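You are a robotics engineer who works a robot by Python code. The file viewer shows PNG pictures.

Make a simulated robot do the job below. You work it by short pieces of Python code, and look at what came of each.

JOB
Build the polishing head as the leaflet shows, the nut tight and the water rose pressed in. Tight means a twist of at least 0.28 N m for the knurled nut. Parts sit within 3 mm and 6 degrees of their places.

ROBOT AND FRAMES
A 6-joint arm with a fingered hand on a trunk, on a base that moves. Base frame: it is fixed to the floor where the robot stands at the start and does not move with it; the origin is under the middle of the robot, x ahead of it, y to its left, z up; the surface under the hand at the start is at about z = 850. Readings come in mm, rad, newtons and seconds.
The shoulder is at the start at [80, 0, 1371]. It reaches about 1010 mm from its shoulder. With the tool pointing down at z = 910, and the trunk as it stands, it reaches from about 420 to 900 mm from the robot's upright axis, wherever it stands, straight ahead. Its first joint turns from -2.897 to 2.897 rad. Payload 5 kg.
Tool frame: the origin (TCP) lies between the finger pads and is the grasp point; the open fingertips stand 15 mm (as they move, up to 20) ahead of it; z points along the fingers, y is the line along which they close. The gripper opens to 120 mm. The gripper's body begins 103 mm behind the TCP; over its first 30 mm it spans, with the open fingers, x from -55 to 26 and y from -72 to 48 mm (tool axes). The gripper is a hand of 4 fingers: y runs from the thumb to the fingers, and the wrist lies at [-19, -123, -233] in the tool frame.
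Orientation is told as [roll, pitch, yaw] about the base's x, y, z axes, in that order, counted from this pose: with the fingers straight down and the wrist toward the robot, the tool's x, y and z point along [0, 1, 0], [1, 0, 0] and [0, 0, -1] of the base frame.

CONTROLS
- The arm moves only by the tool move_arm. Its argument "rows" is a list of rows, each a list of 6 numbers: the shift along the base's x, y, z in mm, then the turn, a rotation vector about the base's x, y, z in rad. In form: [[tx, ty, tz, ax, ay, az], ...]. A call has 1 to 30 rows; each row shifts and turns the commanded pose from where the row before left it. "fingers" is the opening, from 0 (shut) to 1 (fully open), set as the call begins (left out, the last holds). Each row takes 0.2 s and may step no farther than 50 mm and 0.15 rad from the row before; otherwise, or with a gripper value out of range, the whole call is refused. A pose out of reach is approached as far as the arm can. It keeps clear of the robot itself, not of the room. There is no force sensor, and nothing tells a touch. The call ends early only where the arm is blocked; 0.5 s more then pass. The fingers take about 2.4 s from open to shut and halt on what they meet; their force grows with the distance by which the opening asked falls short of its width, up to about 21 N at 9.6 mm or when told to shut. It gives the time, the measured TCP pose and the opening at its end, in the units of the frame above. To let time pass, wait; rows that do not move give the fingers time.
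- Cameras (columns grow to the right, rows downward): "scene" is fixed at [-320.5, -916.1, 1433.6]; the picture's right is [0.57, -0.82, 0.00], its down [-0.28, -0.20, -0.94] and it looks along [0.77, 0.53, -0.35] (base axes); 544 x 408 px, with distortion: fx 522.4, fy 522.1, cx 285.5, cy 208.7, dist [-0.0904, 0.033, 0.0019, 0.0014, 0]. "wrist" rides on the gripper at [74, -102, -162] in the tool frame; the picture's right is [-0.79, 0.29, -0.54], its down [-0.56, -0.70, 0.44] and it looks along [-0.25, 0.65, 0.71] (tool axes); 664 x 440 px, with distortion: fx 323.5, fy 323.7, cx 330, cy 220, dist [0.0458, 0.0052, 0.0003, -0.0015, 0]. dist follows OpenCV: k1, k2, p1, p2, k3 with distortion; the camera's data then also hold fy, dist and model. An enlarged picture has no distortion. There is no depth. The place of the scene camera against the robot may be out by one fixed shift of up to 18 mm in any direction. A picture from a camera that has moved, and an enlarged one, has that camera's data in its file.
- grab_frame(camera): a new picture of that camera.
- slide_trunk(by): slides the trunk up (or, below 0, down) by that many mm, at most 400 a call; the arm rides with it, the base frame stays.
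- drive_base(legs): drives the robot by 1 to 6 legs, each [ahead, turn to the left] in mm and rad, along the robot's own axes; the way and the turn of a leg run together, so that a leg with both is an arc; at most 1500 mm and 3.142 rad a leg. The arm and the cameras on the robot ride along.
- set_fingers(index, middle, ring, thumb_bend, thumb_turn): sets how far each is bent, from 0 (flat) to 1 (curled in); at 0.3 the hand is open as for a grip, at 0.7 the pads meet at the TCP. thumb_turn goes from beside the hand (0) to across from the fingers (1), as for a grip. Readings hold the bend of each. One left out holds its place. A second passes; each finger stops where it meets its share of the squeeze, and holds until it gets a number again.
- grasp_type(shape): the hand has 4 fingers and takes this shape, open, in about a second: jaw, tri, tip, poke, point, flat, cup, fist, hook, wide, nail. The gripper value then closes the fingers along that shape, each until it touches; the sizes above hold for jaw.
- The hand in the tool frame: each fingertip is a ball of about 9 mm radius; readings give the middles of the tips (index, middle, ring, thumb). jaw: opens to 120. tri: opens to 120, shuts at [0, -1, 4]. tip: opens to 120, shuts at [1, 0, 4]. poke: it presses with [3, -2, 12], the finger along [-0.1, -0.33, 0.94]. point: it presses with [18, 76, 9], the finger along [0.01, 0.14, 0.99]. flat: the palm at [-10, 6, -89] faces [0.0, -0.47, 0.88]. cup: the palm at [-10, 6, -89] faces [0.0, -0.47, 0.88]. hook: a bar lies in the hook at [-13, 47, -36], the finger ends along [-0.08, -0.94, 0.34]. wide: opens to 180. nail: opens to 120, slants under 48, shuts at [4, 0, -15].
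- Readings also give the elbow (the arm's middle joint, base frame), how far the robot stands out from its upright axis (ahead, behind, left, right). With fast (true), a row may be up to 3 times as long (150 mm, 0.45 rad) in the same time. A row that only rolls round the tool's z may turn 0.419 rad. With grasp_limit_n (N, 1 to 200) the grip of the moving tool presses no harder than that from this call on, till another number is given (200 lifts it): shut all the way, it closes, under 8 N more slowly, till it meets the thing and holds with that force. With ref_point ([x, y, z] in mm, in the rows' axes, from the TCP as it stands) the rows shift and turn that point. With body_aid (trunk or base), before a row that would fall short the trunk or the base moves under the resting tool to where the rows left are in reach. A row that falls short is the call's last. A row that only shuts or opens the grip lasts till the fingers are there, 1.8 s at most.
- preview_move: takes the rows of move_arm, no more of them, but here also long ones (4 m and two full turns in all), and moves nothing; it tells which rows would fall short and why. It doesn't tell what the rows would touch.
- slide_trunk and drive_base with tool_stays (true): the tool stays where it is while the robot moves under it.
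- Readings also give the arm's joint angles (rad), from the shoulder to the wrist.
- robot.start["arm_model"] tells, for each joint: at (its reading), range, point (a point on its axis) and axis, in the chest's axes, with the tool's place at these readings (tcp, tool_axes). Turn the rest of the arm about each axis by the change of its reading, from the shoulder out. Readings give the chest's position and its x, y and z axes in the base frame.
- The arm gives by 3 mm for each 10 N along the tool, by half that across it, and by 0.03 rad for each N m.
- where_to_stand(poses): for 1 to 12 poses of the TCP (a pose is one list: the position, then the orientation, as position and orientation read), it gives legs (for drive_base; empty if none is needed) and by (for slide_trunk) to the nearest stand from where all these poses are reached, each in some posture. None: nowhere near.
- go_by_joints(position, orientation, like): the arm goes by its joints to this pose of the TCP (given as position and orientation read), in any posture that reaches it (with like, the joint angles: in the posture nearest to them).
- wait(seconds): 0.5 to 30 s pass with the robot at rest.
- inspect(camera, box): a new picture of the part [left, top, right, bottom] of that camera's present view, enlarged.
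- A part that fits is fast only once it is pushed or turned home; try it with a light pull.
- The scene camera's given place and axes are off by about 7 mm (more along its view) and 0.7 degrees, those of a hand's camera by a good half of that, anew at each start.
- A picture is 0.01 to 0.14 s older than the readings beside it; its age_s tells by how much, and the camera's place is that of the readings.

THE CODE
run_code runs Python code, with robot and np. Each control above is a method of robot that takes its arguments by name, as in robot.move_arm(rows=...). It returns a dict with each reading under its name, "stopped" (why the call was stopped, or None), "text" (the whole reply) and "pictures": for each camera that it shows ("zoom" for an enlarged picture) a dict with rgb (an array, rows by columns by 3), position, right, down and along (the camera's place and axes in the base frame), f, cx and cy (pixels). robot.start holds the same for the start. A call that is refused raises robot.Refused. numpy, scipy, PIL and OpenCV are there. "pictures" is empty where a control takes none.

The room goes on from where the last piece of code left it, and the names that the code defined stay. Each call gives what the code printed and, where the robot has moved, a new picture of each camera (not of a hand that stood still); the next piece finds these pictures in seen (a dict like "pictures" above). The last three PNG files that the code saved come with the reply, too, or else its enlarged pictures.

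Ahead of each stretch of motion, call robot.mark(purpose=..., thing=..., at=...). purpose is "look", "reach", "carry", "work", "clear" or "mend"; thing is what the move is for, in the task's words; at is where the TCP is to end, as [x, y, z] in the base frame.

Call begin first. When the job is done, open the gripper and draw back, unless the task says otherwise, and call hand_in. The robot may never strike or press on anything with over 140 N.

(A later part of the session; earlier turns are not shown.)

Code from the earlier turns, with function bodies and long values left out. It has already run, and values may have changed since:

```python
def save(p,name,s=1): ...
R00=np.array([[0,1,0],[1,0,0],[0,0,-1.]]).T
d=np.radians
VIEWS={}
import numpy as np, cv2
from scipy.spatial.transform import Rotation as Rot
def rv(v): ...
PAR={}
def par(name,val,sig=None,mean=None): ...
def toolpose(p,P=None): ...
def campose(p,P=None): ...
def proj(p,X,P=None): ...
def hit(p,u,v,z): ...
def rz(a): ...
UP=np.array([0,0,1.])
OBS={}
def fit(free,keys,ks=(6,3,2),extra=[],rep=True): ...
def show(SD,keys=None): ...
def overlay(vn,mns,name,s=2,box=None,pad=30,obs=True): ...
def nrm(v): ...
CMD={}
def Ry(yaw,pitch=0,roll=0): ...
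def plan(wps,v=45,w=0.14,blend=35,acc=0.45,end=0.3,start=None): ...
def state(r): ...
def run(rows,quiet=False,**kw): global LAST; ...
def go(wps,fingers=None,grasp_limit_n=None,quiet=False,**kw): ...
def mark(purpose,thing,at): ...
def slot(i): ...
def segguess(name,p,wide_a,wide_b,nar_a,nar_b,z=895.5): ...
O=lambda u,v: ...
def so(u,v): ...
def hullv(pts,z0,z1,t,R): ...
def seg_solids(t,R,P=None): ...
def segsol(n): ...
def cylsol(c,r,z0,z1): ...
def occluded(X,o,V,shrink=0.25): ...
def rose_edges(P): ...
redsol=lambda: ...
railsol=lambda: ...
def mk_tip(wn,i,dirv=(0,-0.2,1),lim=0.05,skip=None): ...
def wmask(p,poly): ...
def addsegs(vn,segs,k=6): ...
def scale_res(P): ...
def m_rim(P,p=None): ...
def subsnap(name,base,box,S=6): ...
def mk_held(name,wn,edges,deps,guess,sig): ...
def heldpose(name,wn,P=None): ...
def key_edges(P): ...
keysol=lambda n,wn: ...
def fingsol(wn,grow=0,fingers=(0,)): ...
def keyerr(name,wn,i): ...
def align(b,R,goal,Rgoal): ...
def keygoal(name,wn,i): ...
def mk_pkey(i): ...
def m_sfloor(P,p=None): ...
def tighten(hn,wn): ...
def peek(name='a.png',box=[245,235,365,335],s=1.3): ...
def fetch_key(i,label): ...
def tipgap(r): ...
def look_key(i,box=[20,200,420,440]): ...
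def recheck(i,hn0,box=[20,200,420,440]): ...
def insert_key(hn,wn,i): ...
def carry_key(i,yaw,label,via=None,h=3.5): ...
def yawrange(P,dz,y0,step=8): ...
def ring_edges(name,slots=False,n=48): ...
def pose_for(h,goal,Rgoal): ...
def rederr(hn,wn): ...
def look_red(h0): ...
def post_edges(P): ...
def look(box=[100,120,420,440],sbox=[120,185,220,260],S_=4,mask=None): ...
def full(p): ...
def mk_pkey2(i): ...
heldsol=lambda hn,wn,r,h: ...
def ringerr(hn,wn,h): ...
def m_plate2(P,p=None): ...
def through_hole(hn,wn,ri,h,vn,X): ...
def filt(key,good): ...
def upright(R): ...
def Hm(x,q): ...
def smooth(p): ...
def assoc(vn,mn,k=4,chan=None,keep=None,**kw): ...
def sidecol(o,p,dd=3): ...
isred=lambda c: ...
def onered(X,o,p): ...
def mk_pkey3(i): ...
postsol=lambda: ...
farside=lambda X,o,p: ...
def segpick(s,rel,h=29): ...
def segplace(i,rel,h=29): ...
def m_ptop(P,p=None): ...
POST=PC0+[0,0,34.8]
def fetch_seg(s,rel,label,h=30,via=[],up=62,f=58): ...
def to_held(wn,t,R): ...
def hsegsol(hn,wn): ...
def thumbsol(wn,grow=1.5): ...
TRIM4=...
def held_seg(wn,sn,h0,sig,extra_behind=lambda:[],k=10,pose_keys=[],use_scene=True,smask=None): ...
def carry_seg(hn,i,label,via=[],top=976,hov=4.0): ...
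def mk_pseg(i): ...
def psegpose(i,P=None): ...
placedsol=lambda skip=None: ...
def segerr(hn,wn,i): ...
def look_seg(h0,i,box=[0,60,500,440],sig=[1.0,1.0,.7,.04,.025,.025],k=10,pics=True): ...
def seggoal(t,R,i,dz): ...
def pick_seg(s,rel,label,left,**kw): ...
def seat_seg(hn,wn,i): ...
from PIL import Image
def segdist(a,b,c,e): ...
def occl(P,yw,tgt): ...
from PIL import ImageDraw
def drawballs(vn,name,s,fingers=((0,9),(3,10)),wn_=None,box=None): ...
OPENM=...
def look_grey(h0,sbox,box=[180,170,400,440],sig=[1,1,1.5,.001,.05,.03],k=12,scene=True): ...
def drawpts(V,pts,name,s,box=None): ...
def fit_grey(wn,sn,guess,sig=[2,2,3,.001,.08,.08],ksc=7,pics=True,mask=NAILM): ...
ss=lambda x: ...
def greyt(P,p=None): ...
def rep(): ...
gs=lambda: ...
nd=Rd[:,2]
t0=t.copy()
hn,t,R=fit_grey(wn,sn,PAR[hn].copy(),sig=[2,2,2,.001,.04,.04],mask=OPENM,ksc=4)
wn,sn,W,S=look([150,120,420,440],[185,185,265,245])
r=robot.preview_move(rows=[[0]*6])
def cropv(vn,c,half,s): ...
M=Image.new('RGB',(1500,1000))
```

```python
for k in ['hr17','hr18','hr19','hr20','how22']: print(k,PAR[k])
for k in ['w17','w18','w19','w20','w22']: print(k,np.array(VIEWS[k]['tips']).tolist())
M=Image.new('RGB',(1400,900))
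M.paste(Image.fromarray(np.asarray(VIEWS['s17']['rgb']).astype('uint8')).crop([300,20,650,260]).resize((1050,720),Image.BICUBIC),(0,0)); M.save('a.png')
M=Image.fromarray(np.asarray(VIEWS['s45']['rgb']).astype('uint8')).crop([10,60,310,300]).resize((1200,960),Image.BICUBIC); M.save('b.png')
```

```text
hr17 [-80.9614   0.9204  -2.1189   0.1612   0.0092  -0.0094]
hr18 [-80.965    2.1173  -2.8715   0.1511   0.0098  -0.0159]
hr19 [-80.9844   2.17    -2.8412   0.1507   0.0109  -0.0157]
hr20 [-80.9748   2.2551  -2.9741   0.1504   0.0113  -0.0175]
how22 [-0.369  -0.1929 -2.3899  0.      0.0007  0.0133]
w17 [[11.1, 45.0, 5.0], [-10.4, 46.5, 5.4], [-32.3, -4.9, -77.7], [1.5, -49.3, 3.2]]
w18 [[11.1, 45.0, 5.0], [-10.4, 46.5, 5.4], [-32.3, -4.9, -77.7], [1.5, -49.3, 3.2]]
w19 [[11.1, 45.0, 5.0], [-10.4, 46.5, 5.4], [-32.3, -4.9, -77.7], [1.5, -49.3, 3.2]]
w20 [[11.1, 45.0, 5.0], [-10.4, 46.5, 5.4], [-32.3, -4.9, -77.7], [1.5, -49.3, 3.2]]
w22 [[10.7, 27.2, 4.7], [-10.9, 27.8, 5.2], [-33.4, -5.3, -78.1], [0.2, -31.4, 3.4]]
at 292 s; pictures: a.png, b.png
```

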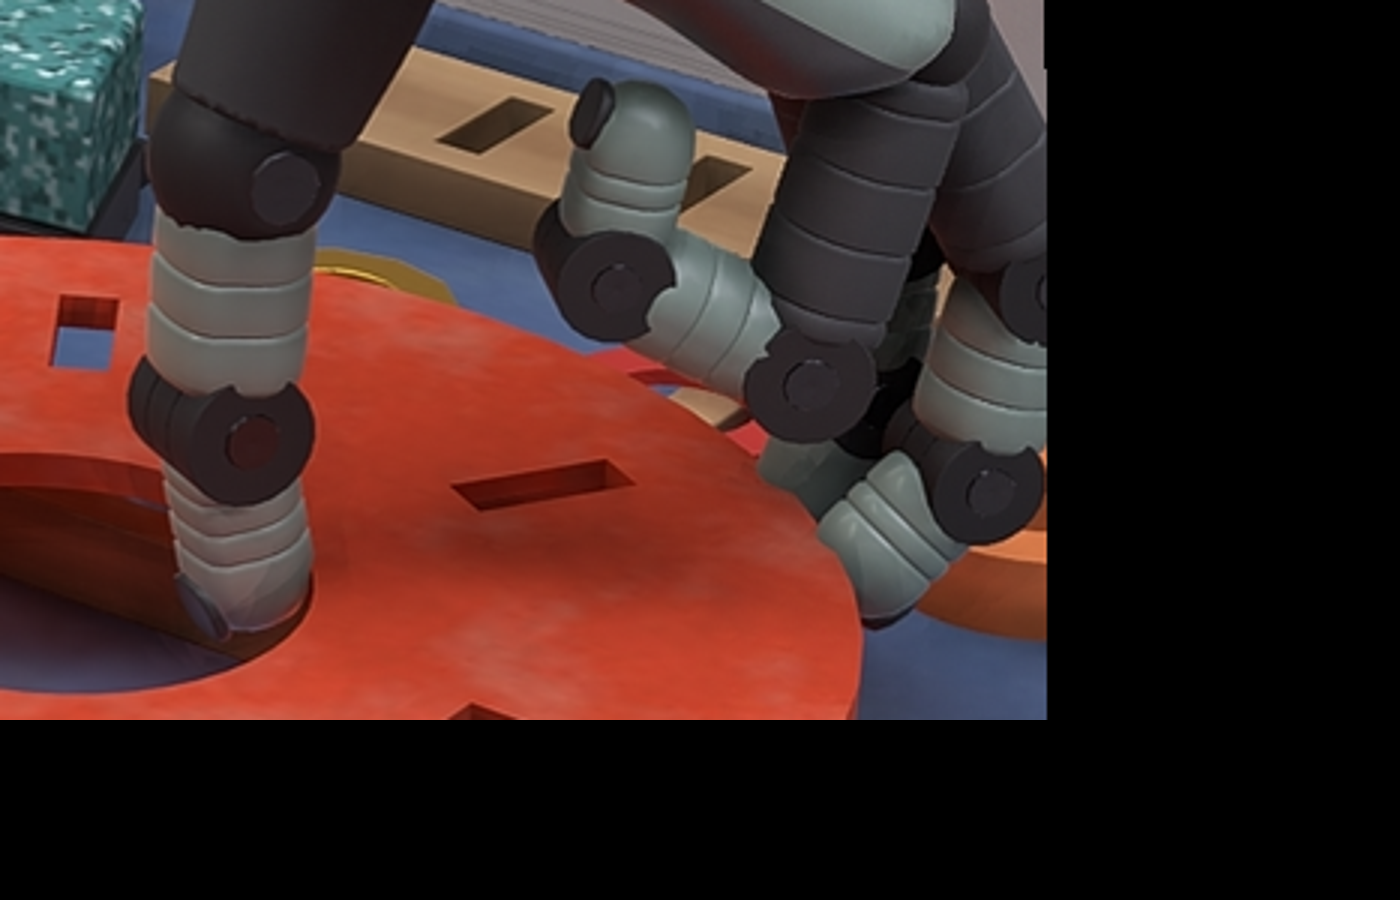

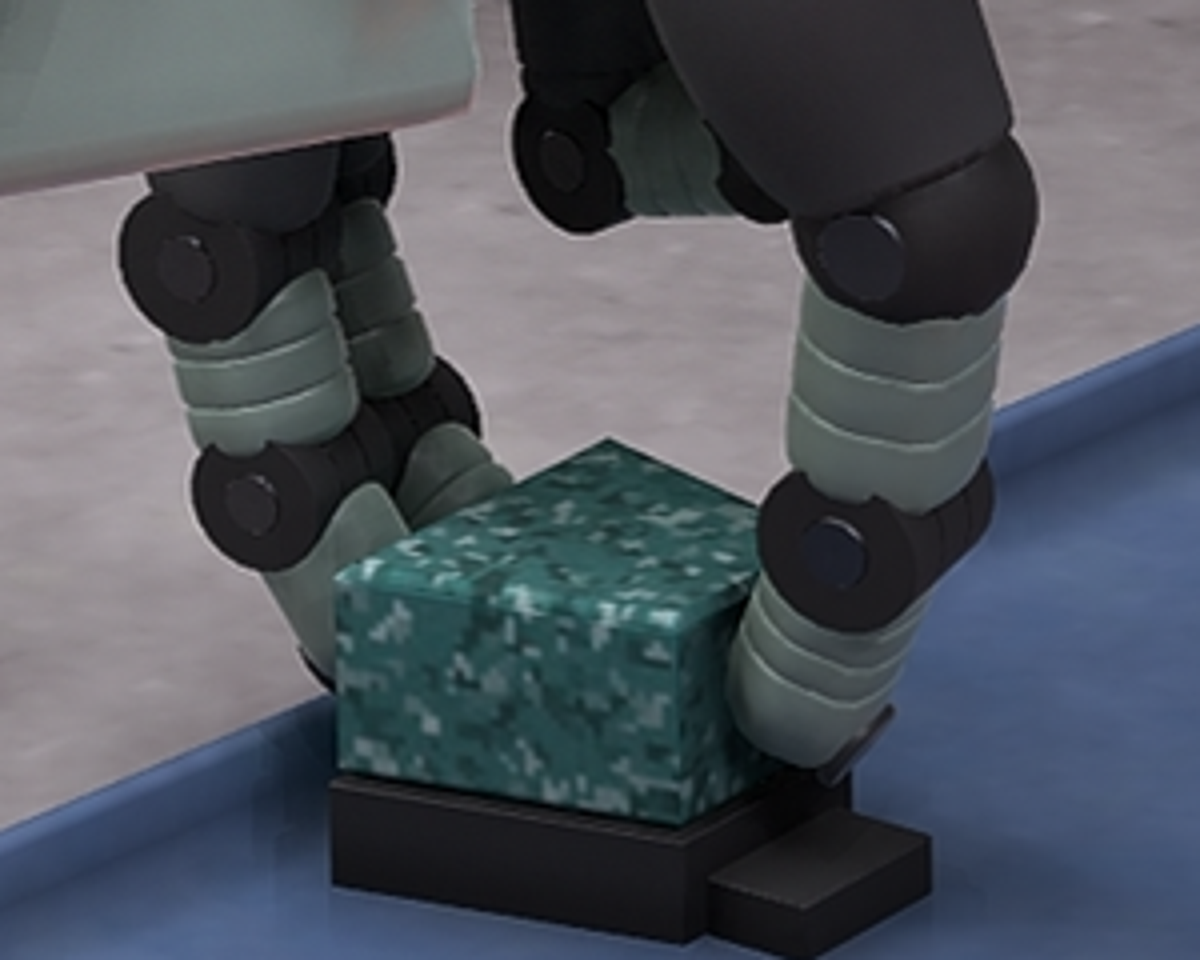

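```python
p0=CMD['p'].copy(); mark('mend','grey clamp disc',p0+38*nd)
rows=[[*(s*nd),0,0,0] for s in (1.5,2,2,2,3,6,9,8,4)]
r=run(rows,fingers=1.0)
wn,sn,W,S=look([130,130,420,440],[185,185,265,245]); W['masks']=[wmask(W,OPENM)]
overlay(wn,['greyt','ps5','red2'],'a.png',0.8,box=[0,0,*W['rgb'].shape[1::-1]]); overlay(sn,['greyt'],'b.png',2,box=[0,0,544,410])
```

```text
t 294.6 tcp [721.   -1.5 912.3] cmd [717.7  -0.8 912.6] ori [0.346 0.058 0.805] cmd [0.352 0.06  0.796] gap 112.9 chest z 1455.3 stopped None
   tips [[1.1, 68.2, 2.8], [-11.5, -3.9, -55.8], [-33.3, -7.7, -64.2], [0.2, -70.5, 1.6]] q [-0.262, 0.504, 0.0, 1.223, 0.602, -1.435, -0.546]
w75 (1231, 1155, 3) cam in tool [  75.4346 -101.1039 -163.9767] [-0.7887  0.2902 -0.542  -0.5617 -0.6986  0.4432 -0.25    0.654   0.714 ]
at 295 s; pictures: scene, wrist, a.png, b.png
```

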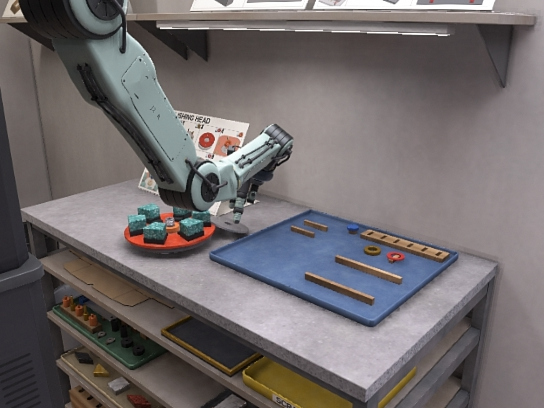

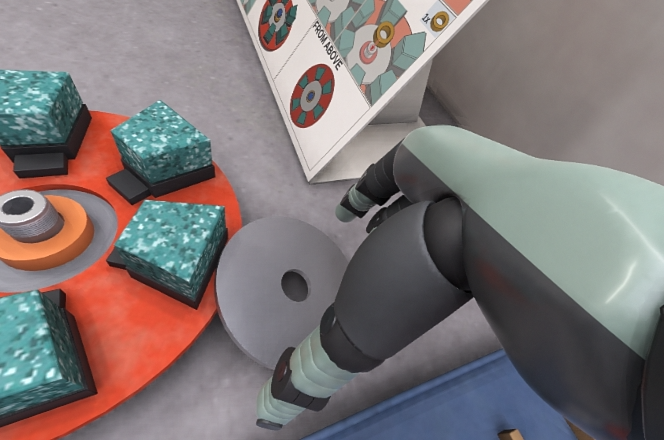

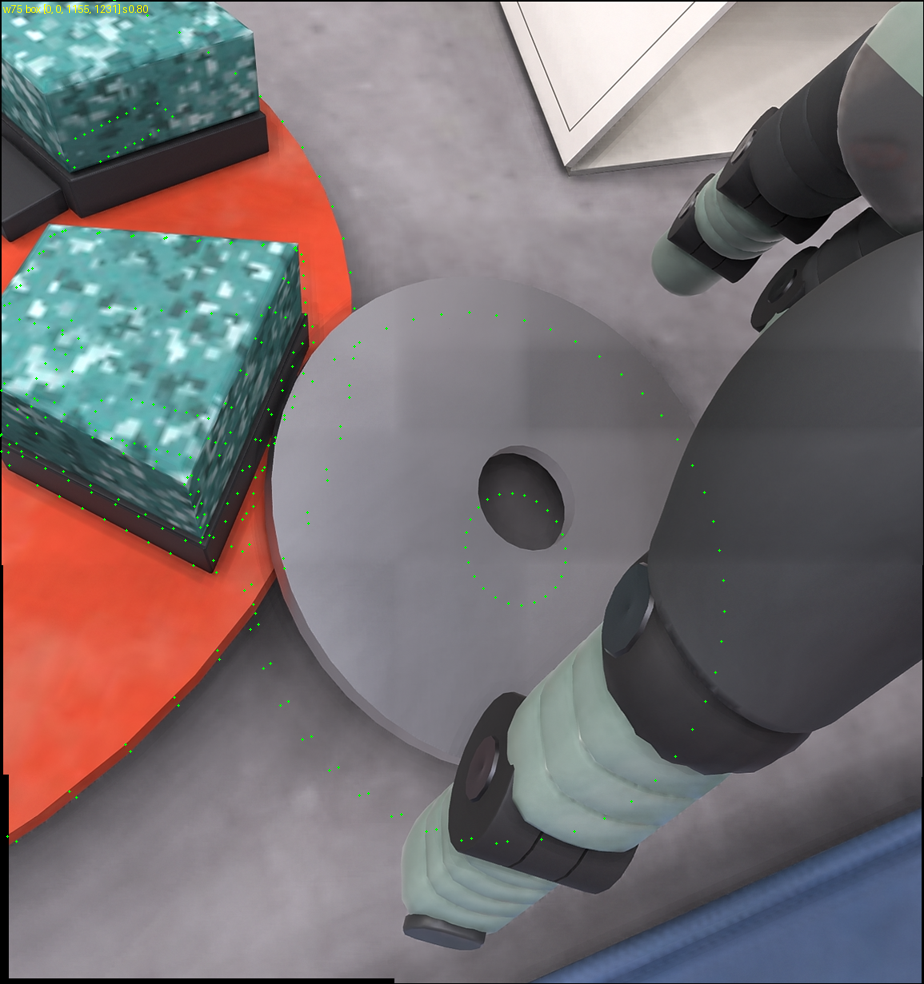

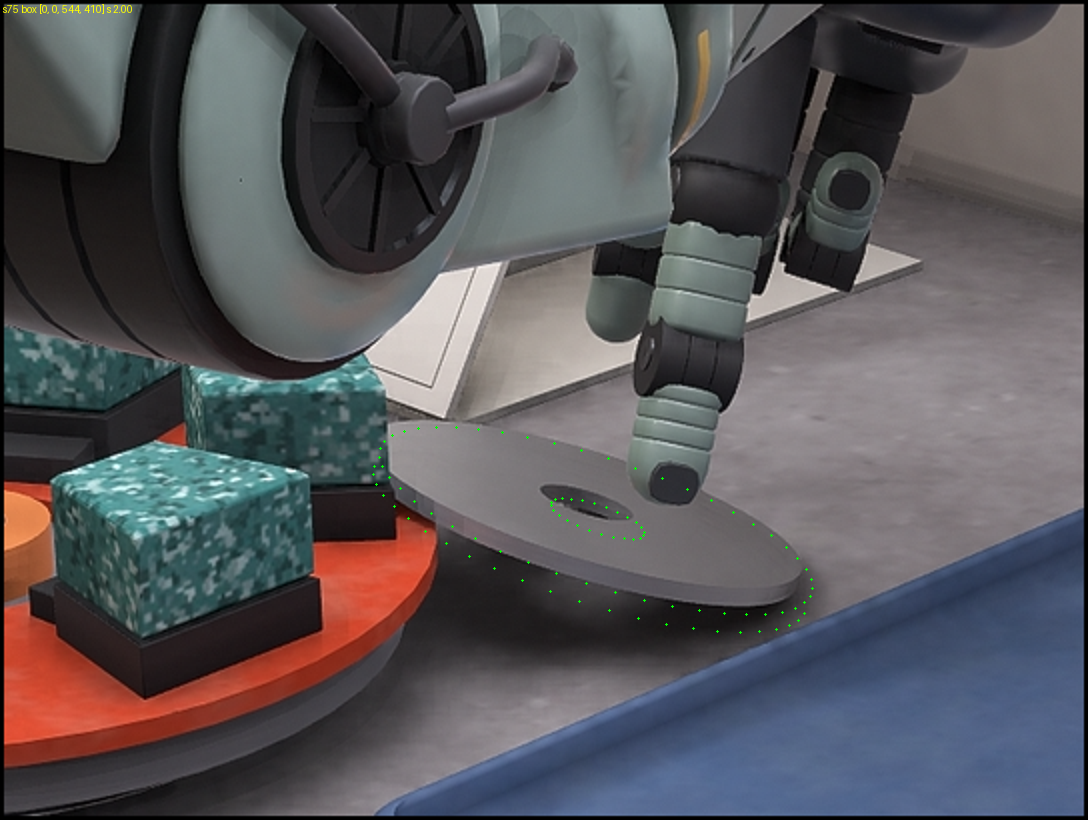

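```python
for k_ in [k for k in OBS if k[1]=='greyt']: OBS.pop(k_)
c0=hit(S,586/2,502/2,874.6); a=nrm((c0-POST)[:2]); w=0.356*np.array([-a[1],a[0]]); par('greyt',[*c0,*w],[10,10,3,.2,.2]); print(c0)
fs=lambda:placedsol()+fingsol(wn,3,(0,1,2,3))
assoc(wn,'greyt',k=14,sil=True,sig=0.8,solids=placedsol); assoc(sn,'greyt',k=6,sig=0.6,solids=fs)
assoc(wn,'red2',k=8,tags=['otop'],chan='rg',solids=lambda:placedsol()+gs(),sig=0.8,keep=onered,thr=5)
SD=fit(['v_'+wn,'greyt'],[(wn,'greyt'),(sn,'greyt'),(wn,'red2')],ks=(0,10,6,4,2)); show(SD); rep()
overlay(wn,['greyt','red2'],'a.png',0.8,box=[0,0,*W['rgb'].shape[1::-1]]); overlay(sn,['greyt'],'b.png',2,pad=60)
print('T-cmd',toolpose(W)[0]-CMD['p'])
```

```text
[716.4948  16.7626 874.6   ]
('w75', 'greyt') 59 med 0.13; ('s75', 'greyt') 80 med 0.11; ('w75', 'red2') 7 med 0.37; 
  v_w75 [ 0.7121  0.0516 -0.94    0.      0.     -0.0001] +- [0.092 0.163 0.172 0.    0.    0.   ]
  greyt [716.9922  17.2525 874.4661   0.1627   0.3086] +- [0.089 0.141 0.07  0.001 0.001]
lowest [764.3531  -7.9951 849.709 ] highest [666.5356  43.8418 889.9761] red rim over underside 0.10382422809674985 tilt 19.988272923452282 azim -27.80647419793686 min r 108.25359772973488
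T-cmd [ 4.1473  0.2273 -0.0307]
at 295 s; pictures: a.png, b.png
```

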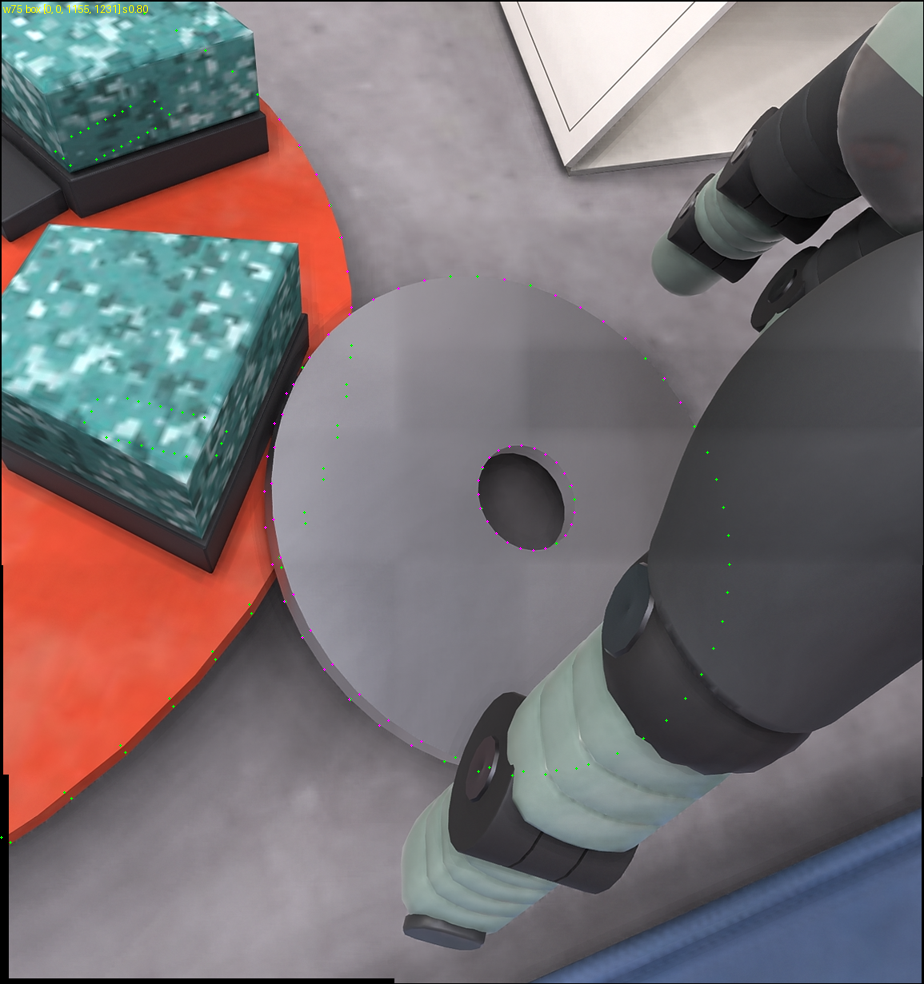

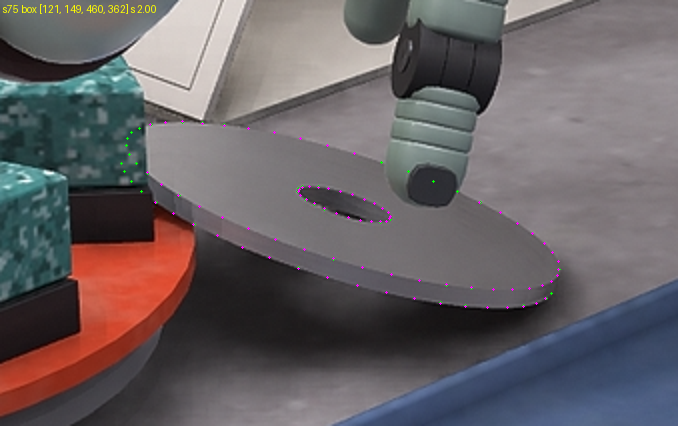

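```python
r=robot.grasp_type(shape='tri'); state(r); LAST=r
q=PAR['greyt']; Rd=rv([q[3],q[4],0]); nd=Rd[:,2]; Cd=q[:3].copy()
Rflat=Rd@Ry(d(55)); ey=Rflat[:,1]; Rg=Rflat@rv([-d(4),0,0]); TH=np.array([0.2,-35.5,3.9])
Rc=rv(-0.009*nd)@Rg
G=Cd+0.5*ey+15*nd-Rg@TH-np.array([3.6,0,0]); print(G)
rows=plan([(G+6*nd,Rc),G],v=9,w=0.05,blend=4,acc=0.5,end=0.4)
txt=robot.preview_move(rows=rows[:30])['text']; print(len(rows),txt); assert txt.startswith('every')
mark('mend','grey clamp disc',G-22*nd); r=run(rows,fingers=50/120)
wn,sn,W,S=look([130,170,420,440],[190,185,270,245]); W['masks']=[wmask(W,TRIM4)]
overlay(wn,['greyt','red2'],'a.png',0.8,box=[0,0,*W['rgb'].shape[1::-1]]); overlay(sn,['greyt'],'b.png',2,box=[0,0,544,410]); drawballs(wn,'c.png',0.9,fingers=((0,8.7),(1,8.7),(3,10)))
```

```text
t 298.3 tcp [720.8  -1.4 912.1] cmd [717.7  -0.8 912.6] ori [0.349 0.059 0.804] cmd [0.352 0.06  0.796] gap 117.6 chest z 1455.3 stopped None
   tips [[11.3, 66.8, 5.2], [-10.1, 65.1, 4.8], [-33.3, -7.7, -64.2], [0.2, -70.5, 1.6]] q [-0.262, 0.504, 0.0, 1.222, 0.604, -1.435, -0.546]
[740.2111  43.0574 892.9524]
8 every row is in reach
fingertips at the last pose, as now bent (base frame): [[772.0, 104.0, 894.0], [788.0, 90.0, 886.0], [780.0, 4.0, 943.0], [701.0, -14.0, 890.0]]
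t 300.3 tcp [742.3  43.3 892.1] cmd [740.2  43.1 893. ] ori [ 0.343 -0.023  0.944] cmd [ 0.346 -0.02   0.935] gap 51.1 chest z 1455.3 stopped None
   tips [[11.0, 34.4, 4.9], [-10.5, 34.1, 3.9], [-33.3, -7.7, -64.2], [-0.3, -35.9, 4.1]] q [-0.305, 0.625, 0.0, 0.925, 0.707, -1.299, -0.77]
w76 (1072, 1156, 3) cam in tool [  72.6452 -101.0118 -162.3981] [-0.7902  0.2879 -0.541  -0.559  -0.7005  0.4437 -0.2512  0.653   0.7145]
at 300 s; pictures: scene, wrist, a.png, b.png, c.png
```

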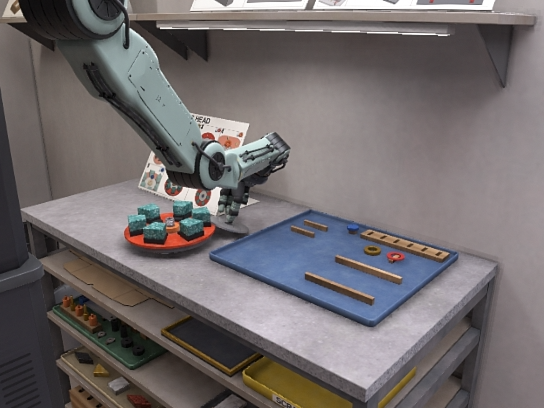

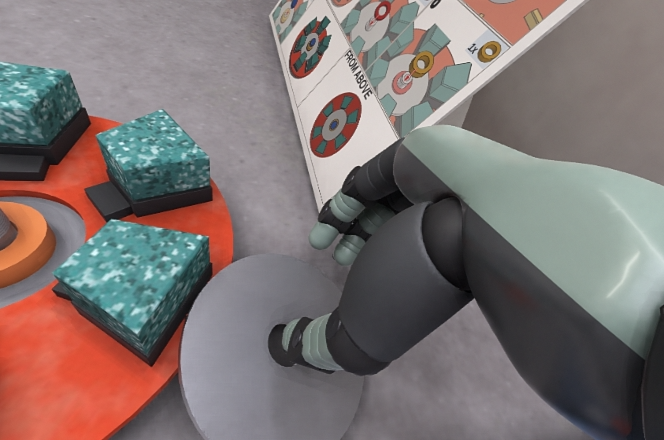

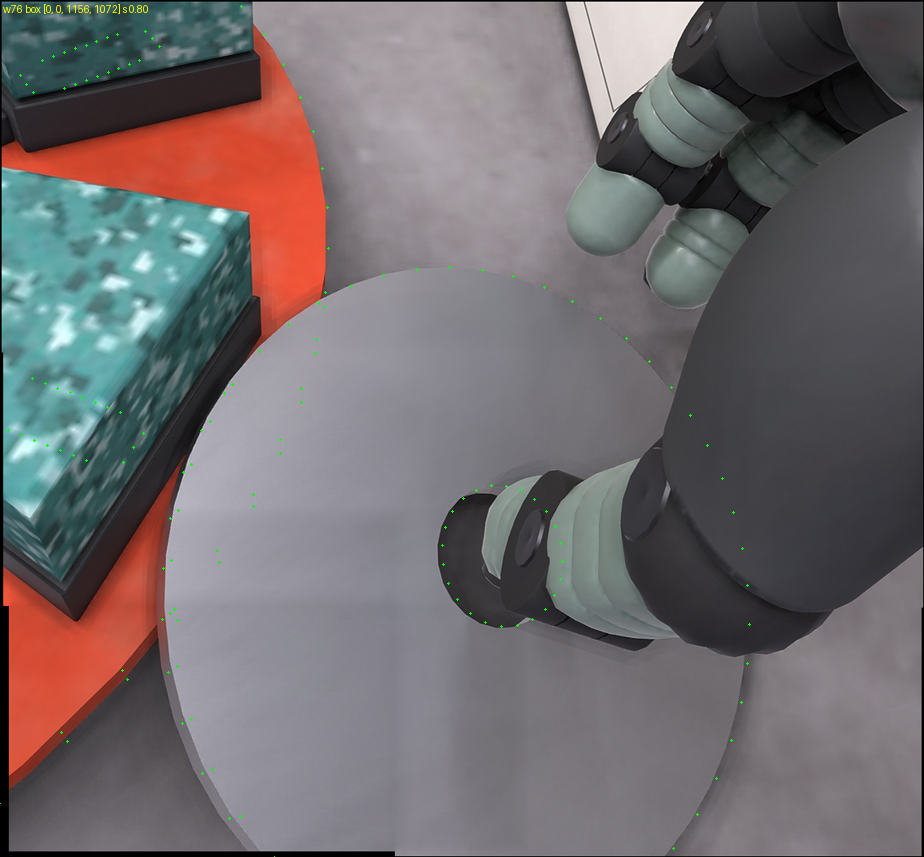

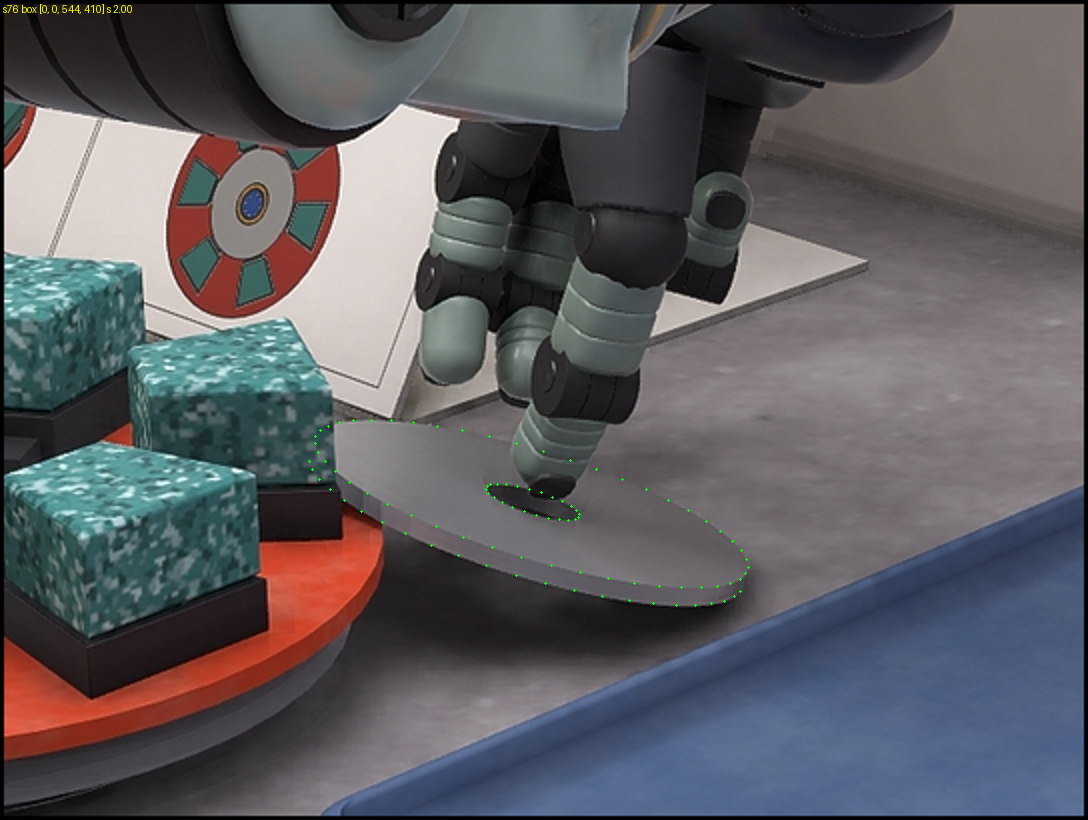

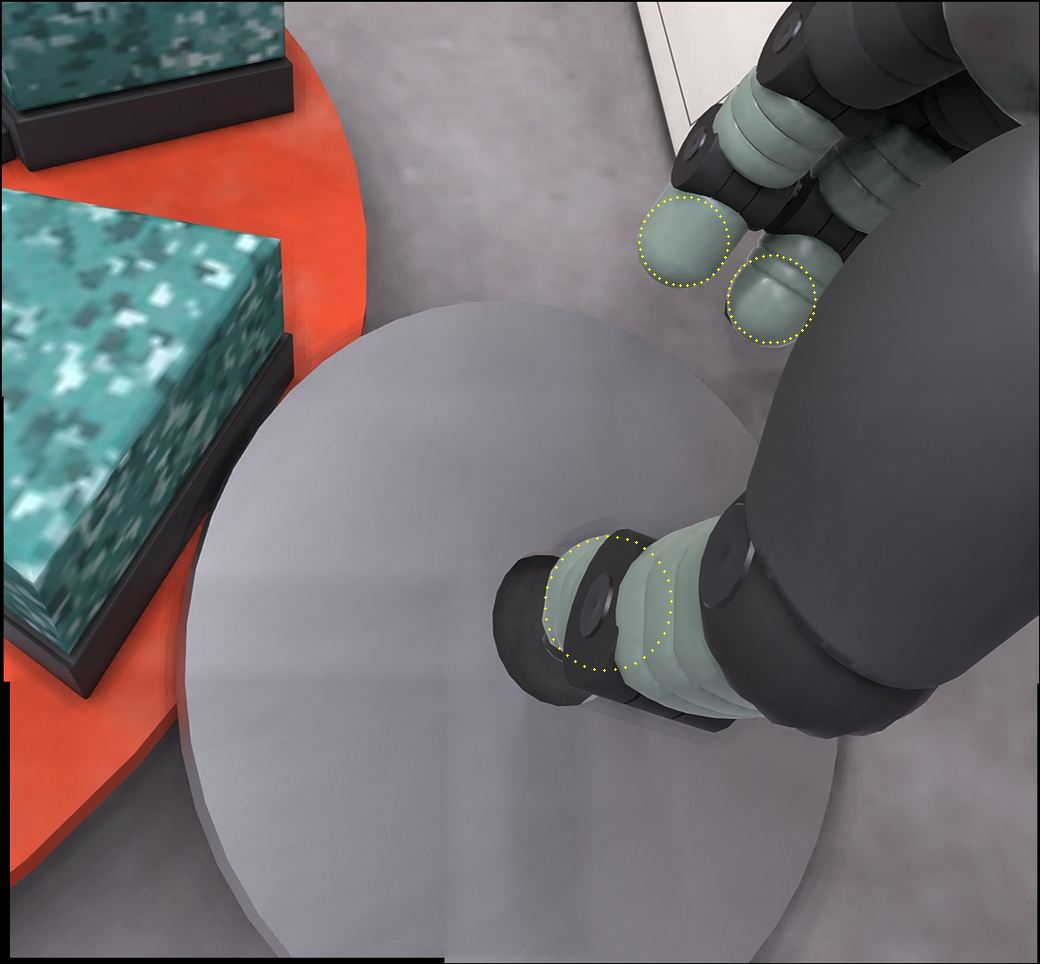

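```python
TRIG=[(305,240),(315,205),(345,165),(395,135),(430,120),(664,150),(664,440),(560,440),(470,300),(385,366),(365,380),(330,376),(298,368),(280,350),(283,322),(305,313),(335,305),(345,275),(330,262),(310,252)]
W['masks']=[wmask(W,TRIG)]
assoc(wn,'greyt',k=8,sil=True,sig=0.8,solids=placedsol); assoc(wn,'red2',k=6,tags=['otop'],chan='rg',solids=lambda:placedsol()+gs(),sig=0.8,keep=onered,thr=5)
SD=fit(['v_'+wn],[(wn,'greyt'),(wn,'red2')],ks=(0,4,2)); show(SD)
T,Rt=toolpose(W); Ud=Rflat@R00.T; TH=np.array([-0.1,-35.8,4.0]); th=T+Rt@TH; print('thumb in disc frame',Ud.T@(th-Cd),'T-cmd',T-CMD['p'],'tool z',Ud.T@Rt[:,2])
g1=CMD['p']+(Cd+Ud@[0.7,0,1.0]-th); g=CMD['p']+(Cd+Ud@[2.1,0,-7.0]-th)
mark('mend','grey clamp disc',g); r=go([g1+5*nd,g1,g],v=6,blend=2,acc=0.5,end=0.35)
wn,sn,W,S=look([130,170,420,440],[190,185,270,245])
hn,t,R=fit_grey(wn,sn,to_held(wn,Cd,Ud),sig=[2,2,2,.001,.04,.04],mask=TRIG,ksc=4); print('disc moved',t-Cd)
```

```text
('w76', 'greyt') 45 med 0.13; ('w76', 'red2') 8 med 0.80; 
  v_w76 [ 0.8195  0.0864 -0.361  -0.0001 -0.0001  0.0006] +- [0.02  0.04  0.087 0.    0.    0.   ]
thumb in disc frame [ 0.6815 -0.5334 13.6523] T-cmd [ 3.6691  0.4588 -1.2224] tool z [ 0.0705 -0.001  -0.9975]
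t 301.6 tcp [737.2  47.7 873.2] cmd [734.4  47.8 873.7] ori [ 0.343 -0.023  0.944] cmd [ 0.346 -0.02   0.935] gap 51.1 chest z 1455.3 stopped None
   tips [[11.0, 34.4, 4.9], [-10.5, 34.1, 3.9], [-33.3, -7.7, -64.2], [0.6, -34.8, 4.1]] q [-0.316, 0.614, 0.0, 0.89, 0.714, -1.257, -0.794]
w77 (1072, 1156, 3) cam in tool [  74.0882 -101.613  -161.4726] [-0.7902  0.2874 -0.5412 -0.5591 -0.6997  0.4447 -0.2509  0.6541  0.7136]
('w77', 'hgw77') 32 med 0.08; ('s77', 'hgw77') 50 med 0.12; 
  hgw77 [-36.6951  -0.8526   3.0979  -0.       0.0018   0.0706] +- [0.047 0.031 0.098 0.001 0.001 0.001]
  v_w77 [-0.1322 -0.0552 -0.299  -0.     -0.      0.    ] +- [0.43  0.373 0.244 0.    0.    0.   ]
centre [716.9576  17.2906 874.469 ] tilt deg [17.3254 -9.2417] T-cmd [ 2.6809  0.3123 -0.9023]
balls in disc frame [[71.5, 11.8, -3.0], [2.4, 1.4, -7.0]]
disc moved [-0.0345  0.038   0.0029]
at 302 s; pictures: scene, wrist, a.png, b.png
```

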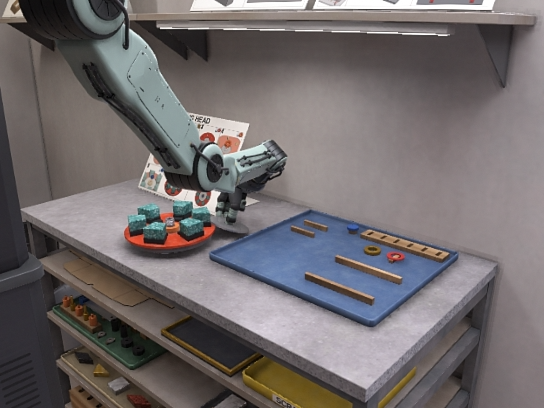

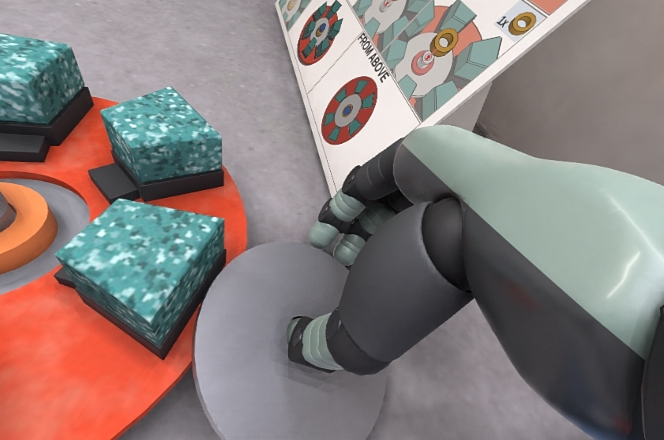

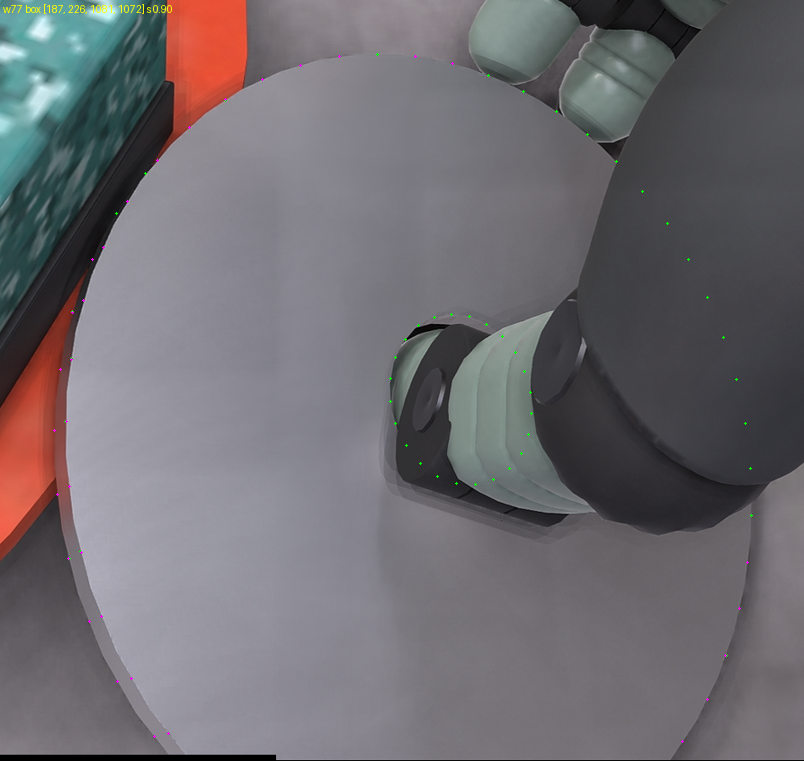

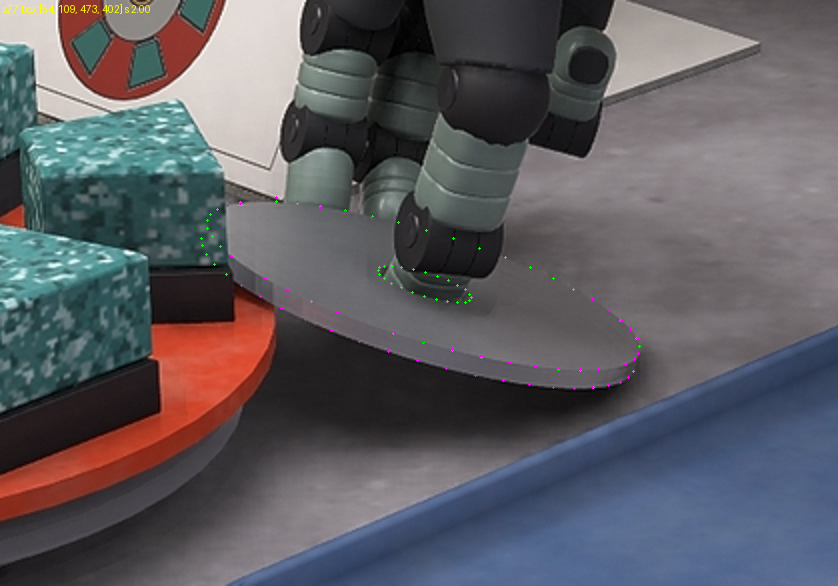

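```python
r=run([[0]*6]*12,fingers=0,grasp_limit_n=200); print(r['bend'])
wn,sn,W,S=look([130,170,420,440],[190,185,270,245])
hn,t,R=fit_grey(wn,sn,PAR[hn].copy(),sig=[2,2,2,.001,.05,.05],mask=TRIG,ksc=5,pics=False); overlay(sn,[hn],'c.png',2,pad=100); t0=t.copy()
bz=[(R.T@(toolpose(W)[0]+toolpose(W)[1]@W['tips'][j]-t))[2] for j in (0,3)]
if bz[1]<-4 and bz[0]<0.5:
    mark('mend','grey clamp disc',CMD['p']+9*nd); r=go([CMD['p']+9*nd],v=3,acc=0.4,end=0.6)
    wn,sn,W,S=look([130,170,420,440],[190,185,270,245])
    hn,t,R=fit_grey(wn,sn,PAR[hn].copy(),sig=[2,2,2,.001,.05,.05],mask=TRIG,ksc=7); print('disc moved',t-t0)
```

```text
t 305.0 tcp [737.3  47.5 872.9] cmd [734.4  47.8 873.7] ori [ 0.343 -0.025  0.944] cmd [ 0.346 -0.02   0.935] gap 39.5 chest z 1455.3 stopped None
   tips [[10.6, 27.7, 3.9], [-12.7, 27.7, 3.9], [-33.2, -4.7, -78.3], [-1.7, -29.5, 2.8]] q [-0.314, 0.613, 0.0, 0.89, 0.716, -1.255, -0.798]
[0.58, 0.58, 1.0, 0.57, 1.0]
w78 (1072, 1156, 3) cam in tool [  74.1336 -101.543  -161.4669] [-0.7902  0.2874 -0.5413 -0.5591 -0.6998  0.4446 -0.251   0.654   0.7137]
('w78', 'hgw78') 32 med 0.08; ('s78', 'hgw78') 51 med 0.13; 
  hgw78 [-35.9076  -1.0713   3.3899  -0.       0.0017   0.0614] +- [0.046 0.031 0.097 0.001 0.001 0.001]
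  v_w78 [-0.1273  0.0106 -0.211  -0.     -0.      0.    ] +- [0.428 0.37  0.244 0.    0.    0.   ]
centre [717.7696  17.6385 874.4108] tilt deg [16.9566 -9.7565] T-cmd [ 2.7903  0.2082 -1.112 ]
balls in disc frame [[63.9, 11.7, -3.4], [6.8, -0.6, -5.8]]
t 306.5 tcp [740.7  45.6 881.9] cmd [737.1  46.4 882.1] ori [ 0.343 -0.027  0.944] cmd [ 0.346 -0.02   0.935] gap 38.8 chest z 1455.3 stopped None
   tips [[10.6, 27.7, 3.9], [-12.7, 27.7, 3.9], [-33.2, -4.7, -78.3], [-0.8, -29.3, 3.6]] q [-0.311, 0.616, 0.0, 0.913, 0.714, -1.276, -0.784]
w79 (1072, 1156, 3) cam in tool [  74.4873 -100.4354 -161.9592] [-0.791   0.2865 -0.5406 -0.5577 -0.701   0.4445 -0.2516  0.6531  0.7143]
('w79', 'hgw79') 17 med 0.37; ('s79', 'hgw79') 29 med 0.38; 
  hgw79 [-36.44    -1.4336   3.7713  -0.       0.0212   0.072 ] +- [0.112 0.039 0.318 0.001 0.002 0.002]
  v_w79 [-0.8355  1.2055  0.1992 -0.     -0.     -0.    ] +- [0.461 0.384 0.336 0.    0.    0.   ]
centre [720.6821  16.6328 884.2499] tilt deg [18.1455 -9.9366] T-cmd [2.9592 1.3257 0.0776]
balls in disc frame [[64.5, 11.9, -3.3], [7.7, 0.5, -6.8]]
disc moved [ 2.9125 -1.0057  9.8391]
at 306 s; pictures: scene, wrist, c.png, a.png, b.png
```

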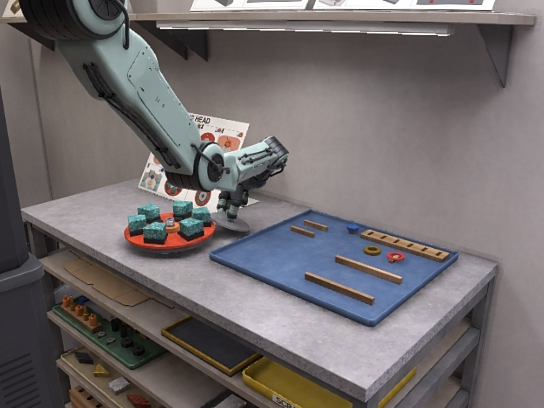

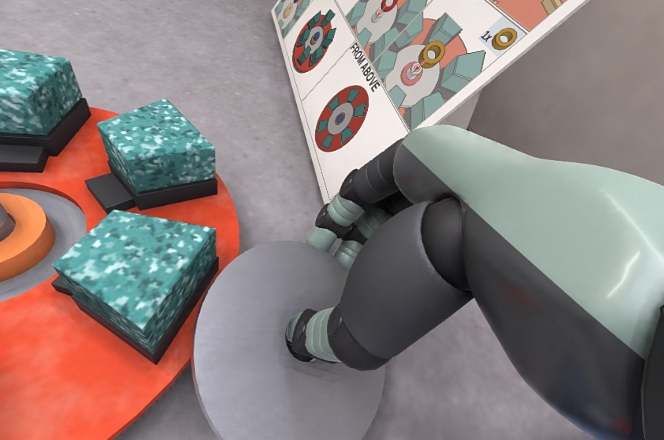

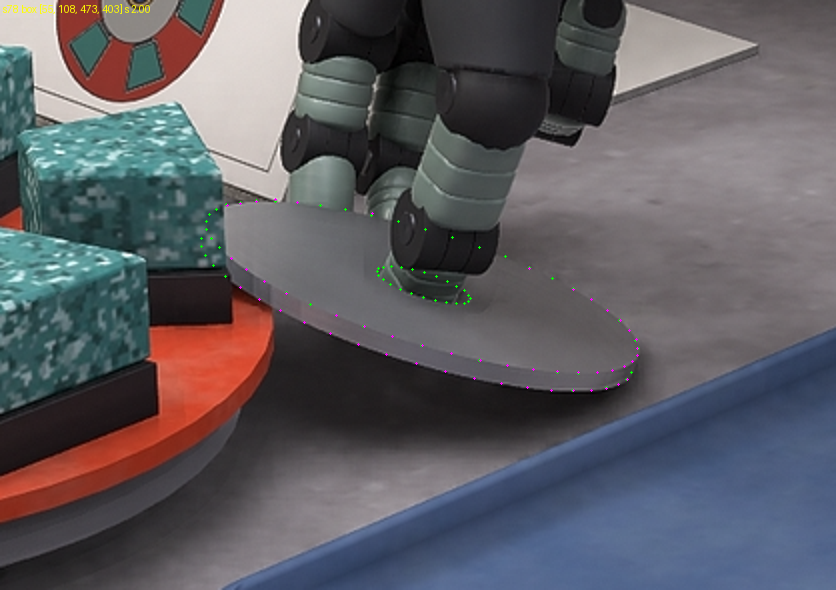

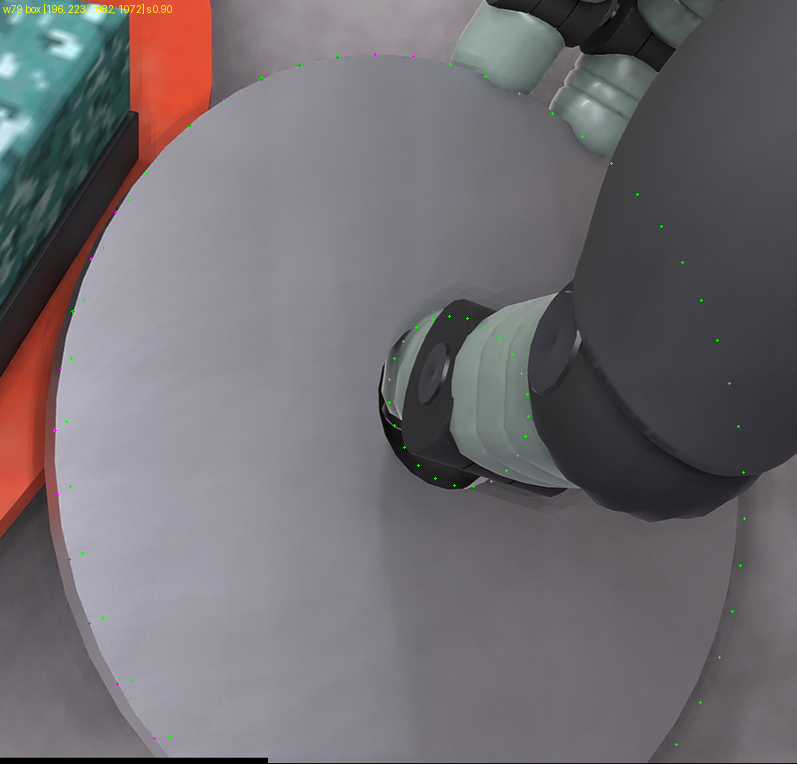

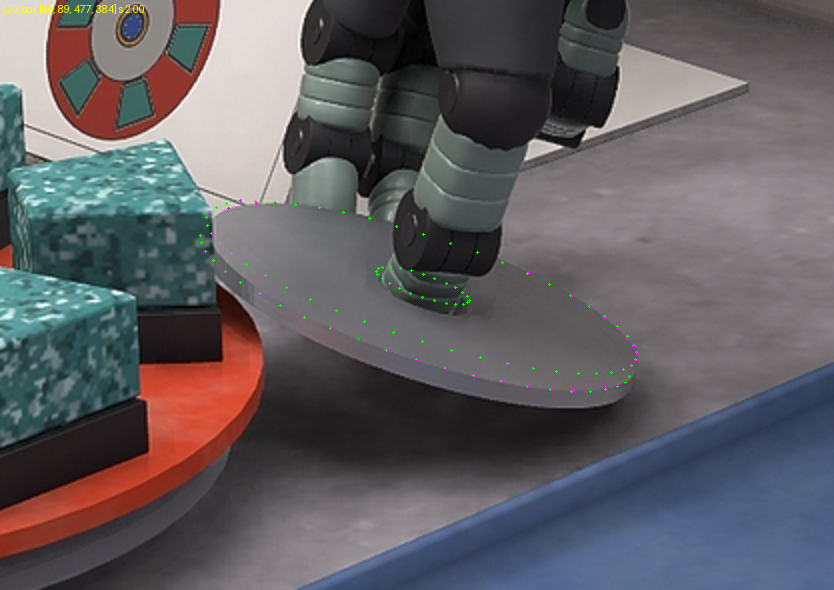

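```python
OBS.pop((wn,hn),None); OBS.pop((sn,hn),None)
hn,t,R=fit_grey(wn,sn,np.array([-35.9,-1.1,0.6,0,0.002,0.02]),sig=[2,2,2,.001,.05,.05],mask=TRIG,ksc=4); print('disc moved',t-t0)
par('greyt',[*t,*Rot.from_matrix(R@rz(-np.arctan2(R[1,0],R[0,0]))).as_rotvec()[:2]],[10,10,3,.2,.2])
th=np.linspace(0,2*np.pi,720); B=t+np.c_[58.9*np.cos(th),58.9*np.sin(th),0*th-4.92]@R.T
RR=np.c_[POST[0]+120.8*np.cos(th),POST[1]+120.8*np.sin(th),0*th+885.4]; L=(RR-t)@R; m=np.hypot(L[:,0],L[:,1])<58.9
print('lowest',B[np.argmin(B[:,2])],'red rim over underside',(L[m,2]+4.92).max())
```

```text
('w79', 'hgw79') 32 med 0.11; ('s79', 'hgw79') 50 med 0.11; 
  hgw79 [-36.4163  -1.1472   1.2065   0.       0.0101   0.021 ] +- [0.046 0.03  0.1   0.001 0.001 0.001]
  v_w79 [ 0.0736 -0.047   0.1453 -0.     -0.     -0.    ] +- [0.424 0.371 0.239 0.    0.    0.   ]
centre [720.7223  16.1214 881.8814] tilt deg [ 15.9779 -11.9817] T-cmd [3.8682 0.0731 0.0237]
balls in disc frame [[64.2, 11.7, -3.9], [7.2, 0.3, -4.7]]
disc moved [ 2.9527 -1.5171  7.4707]
lowest [763.6341 -15.8141 856.7396] red rim over underside -8.312451453421868
at 306 s; pictures: a.png, b.png
```

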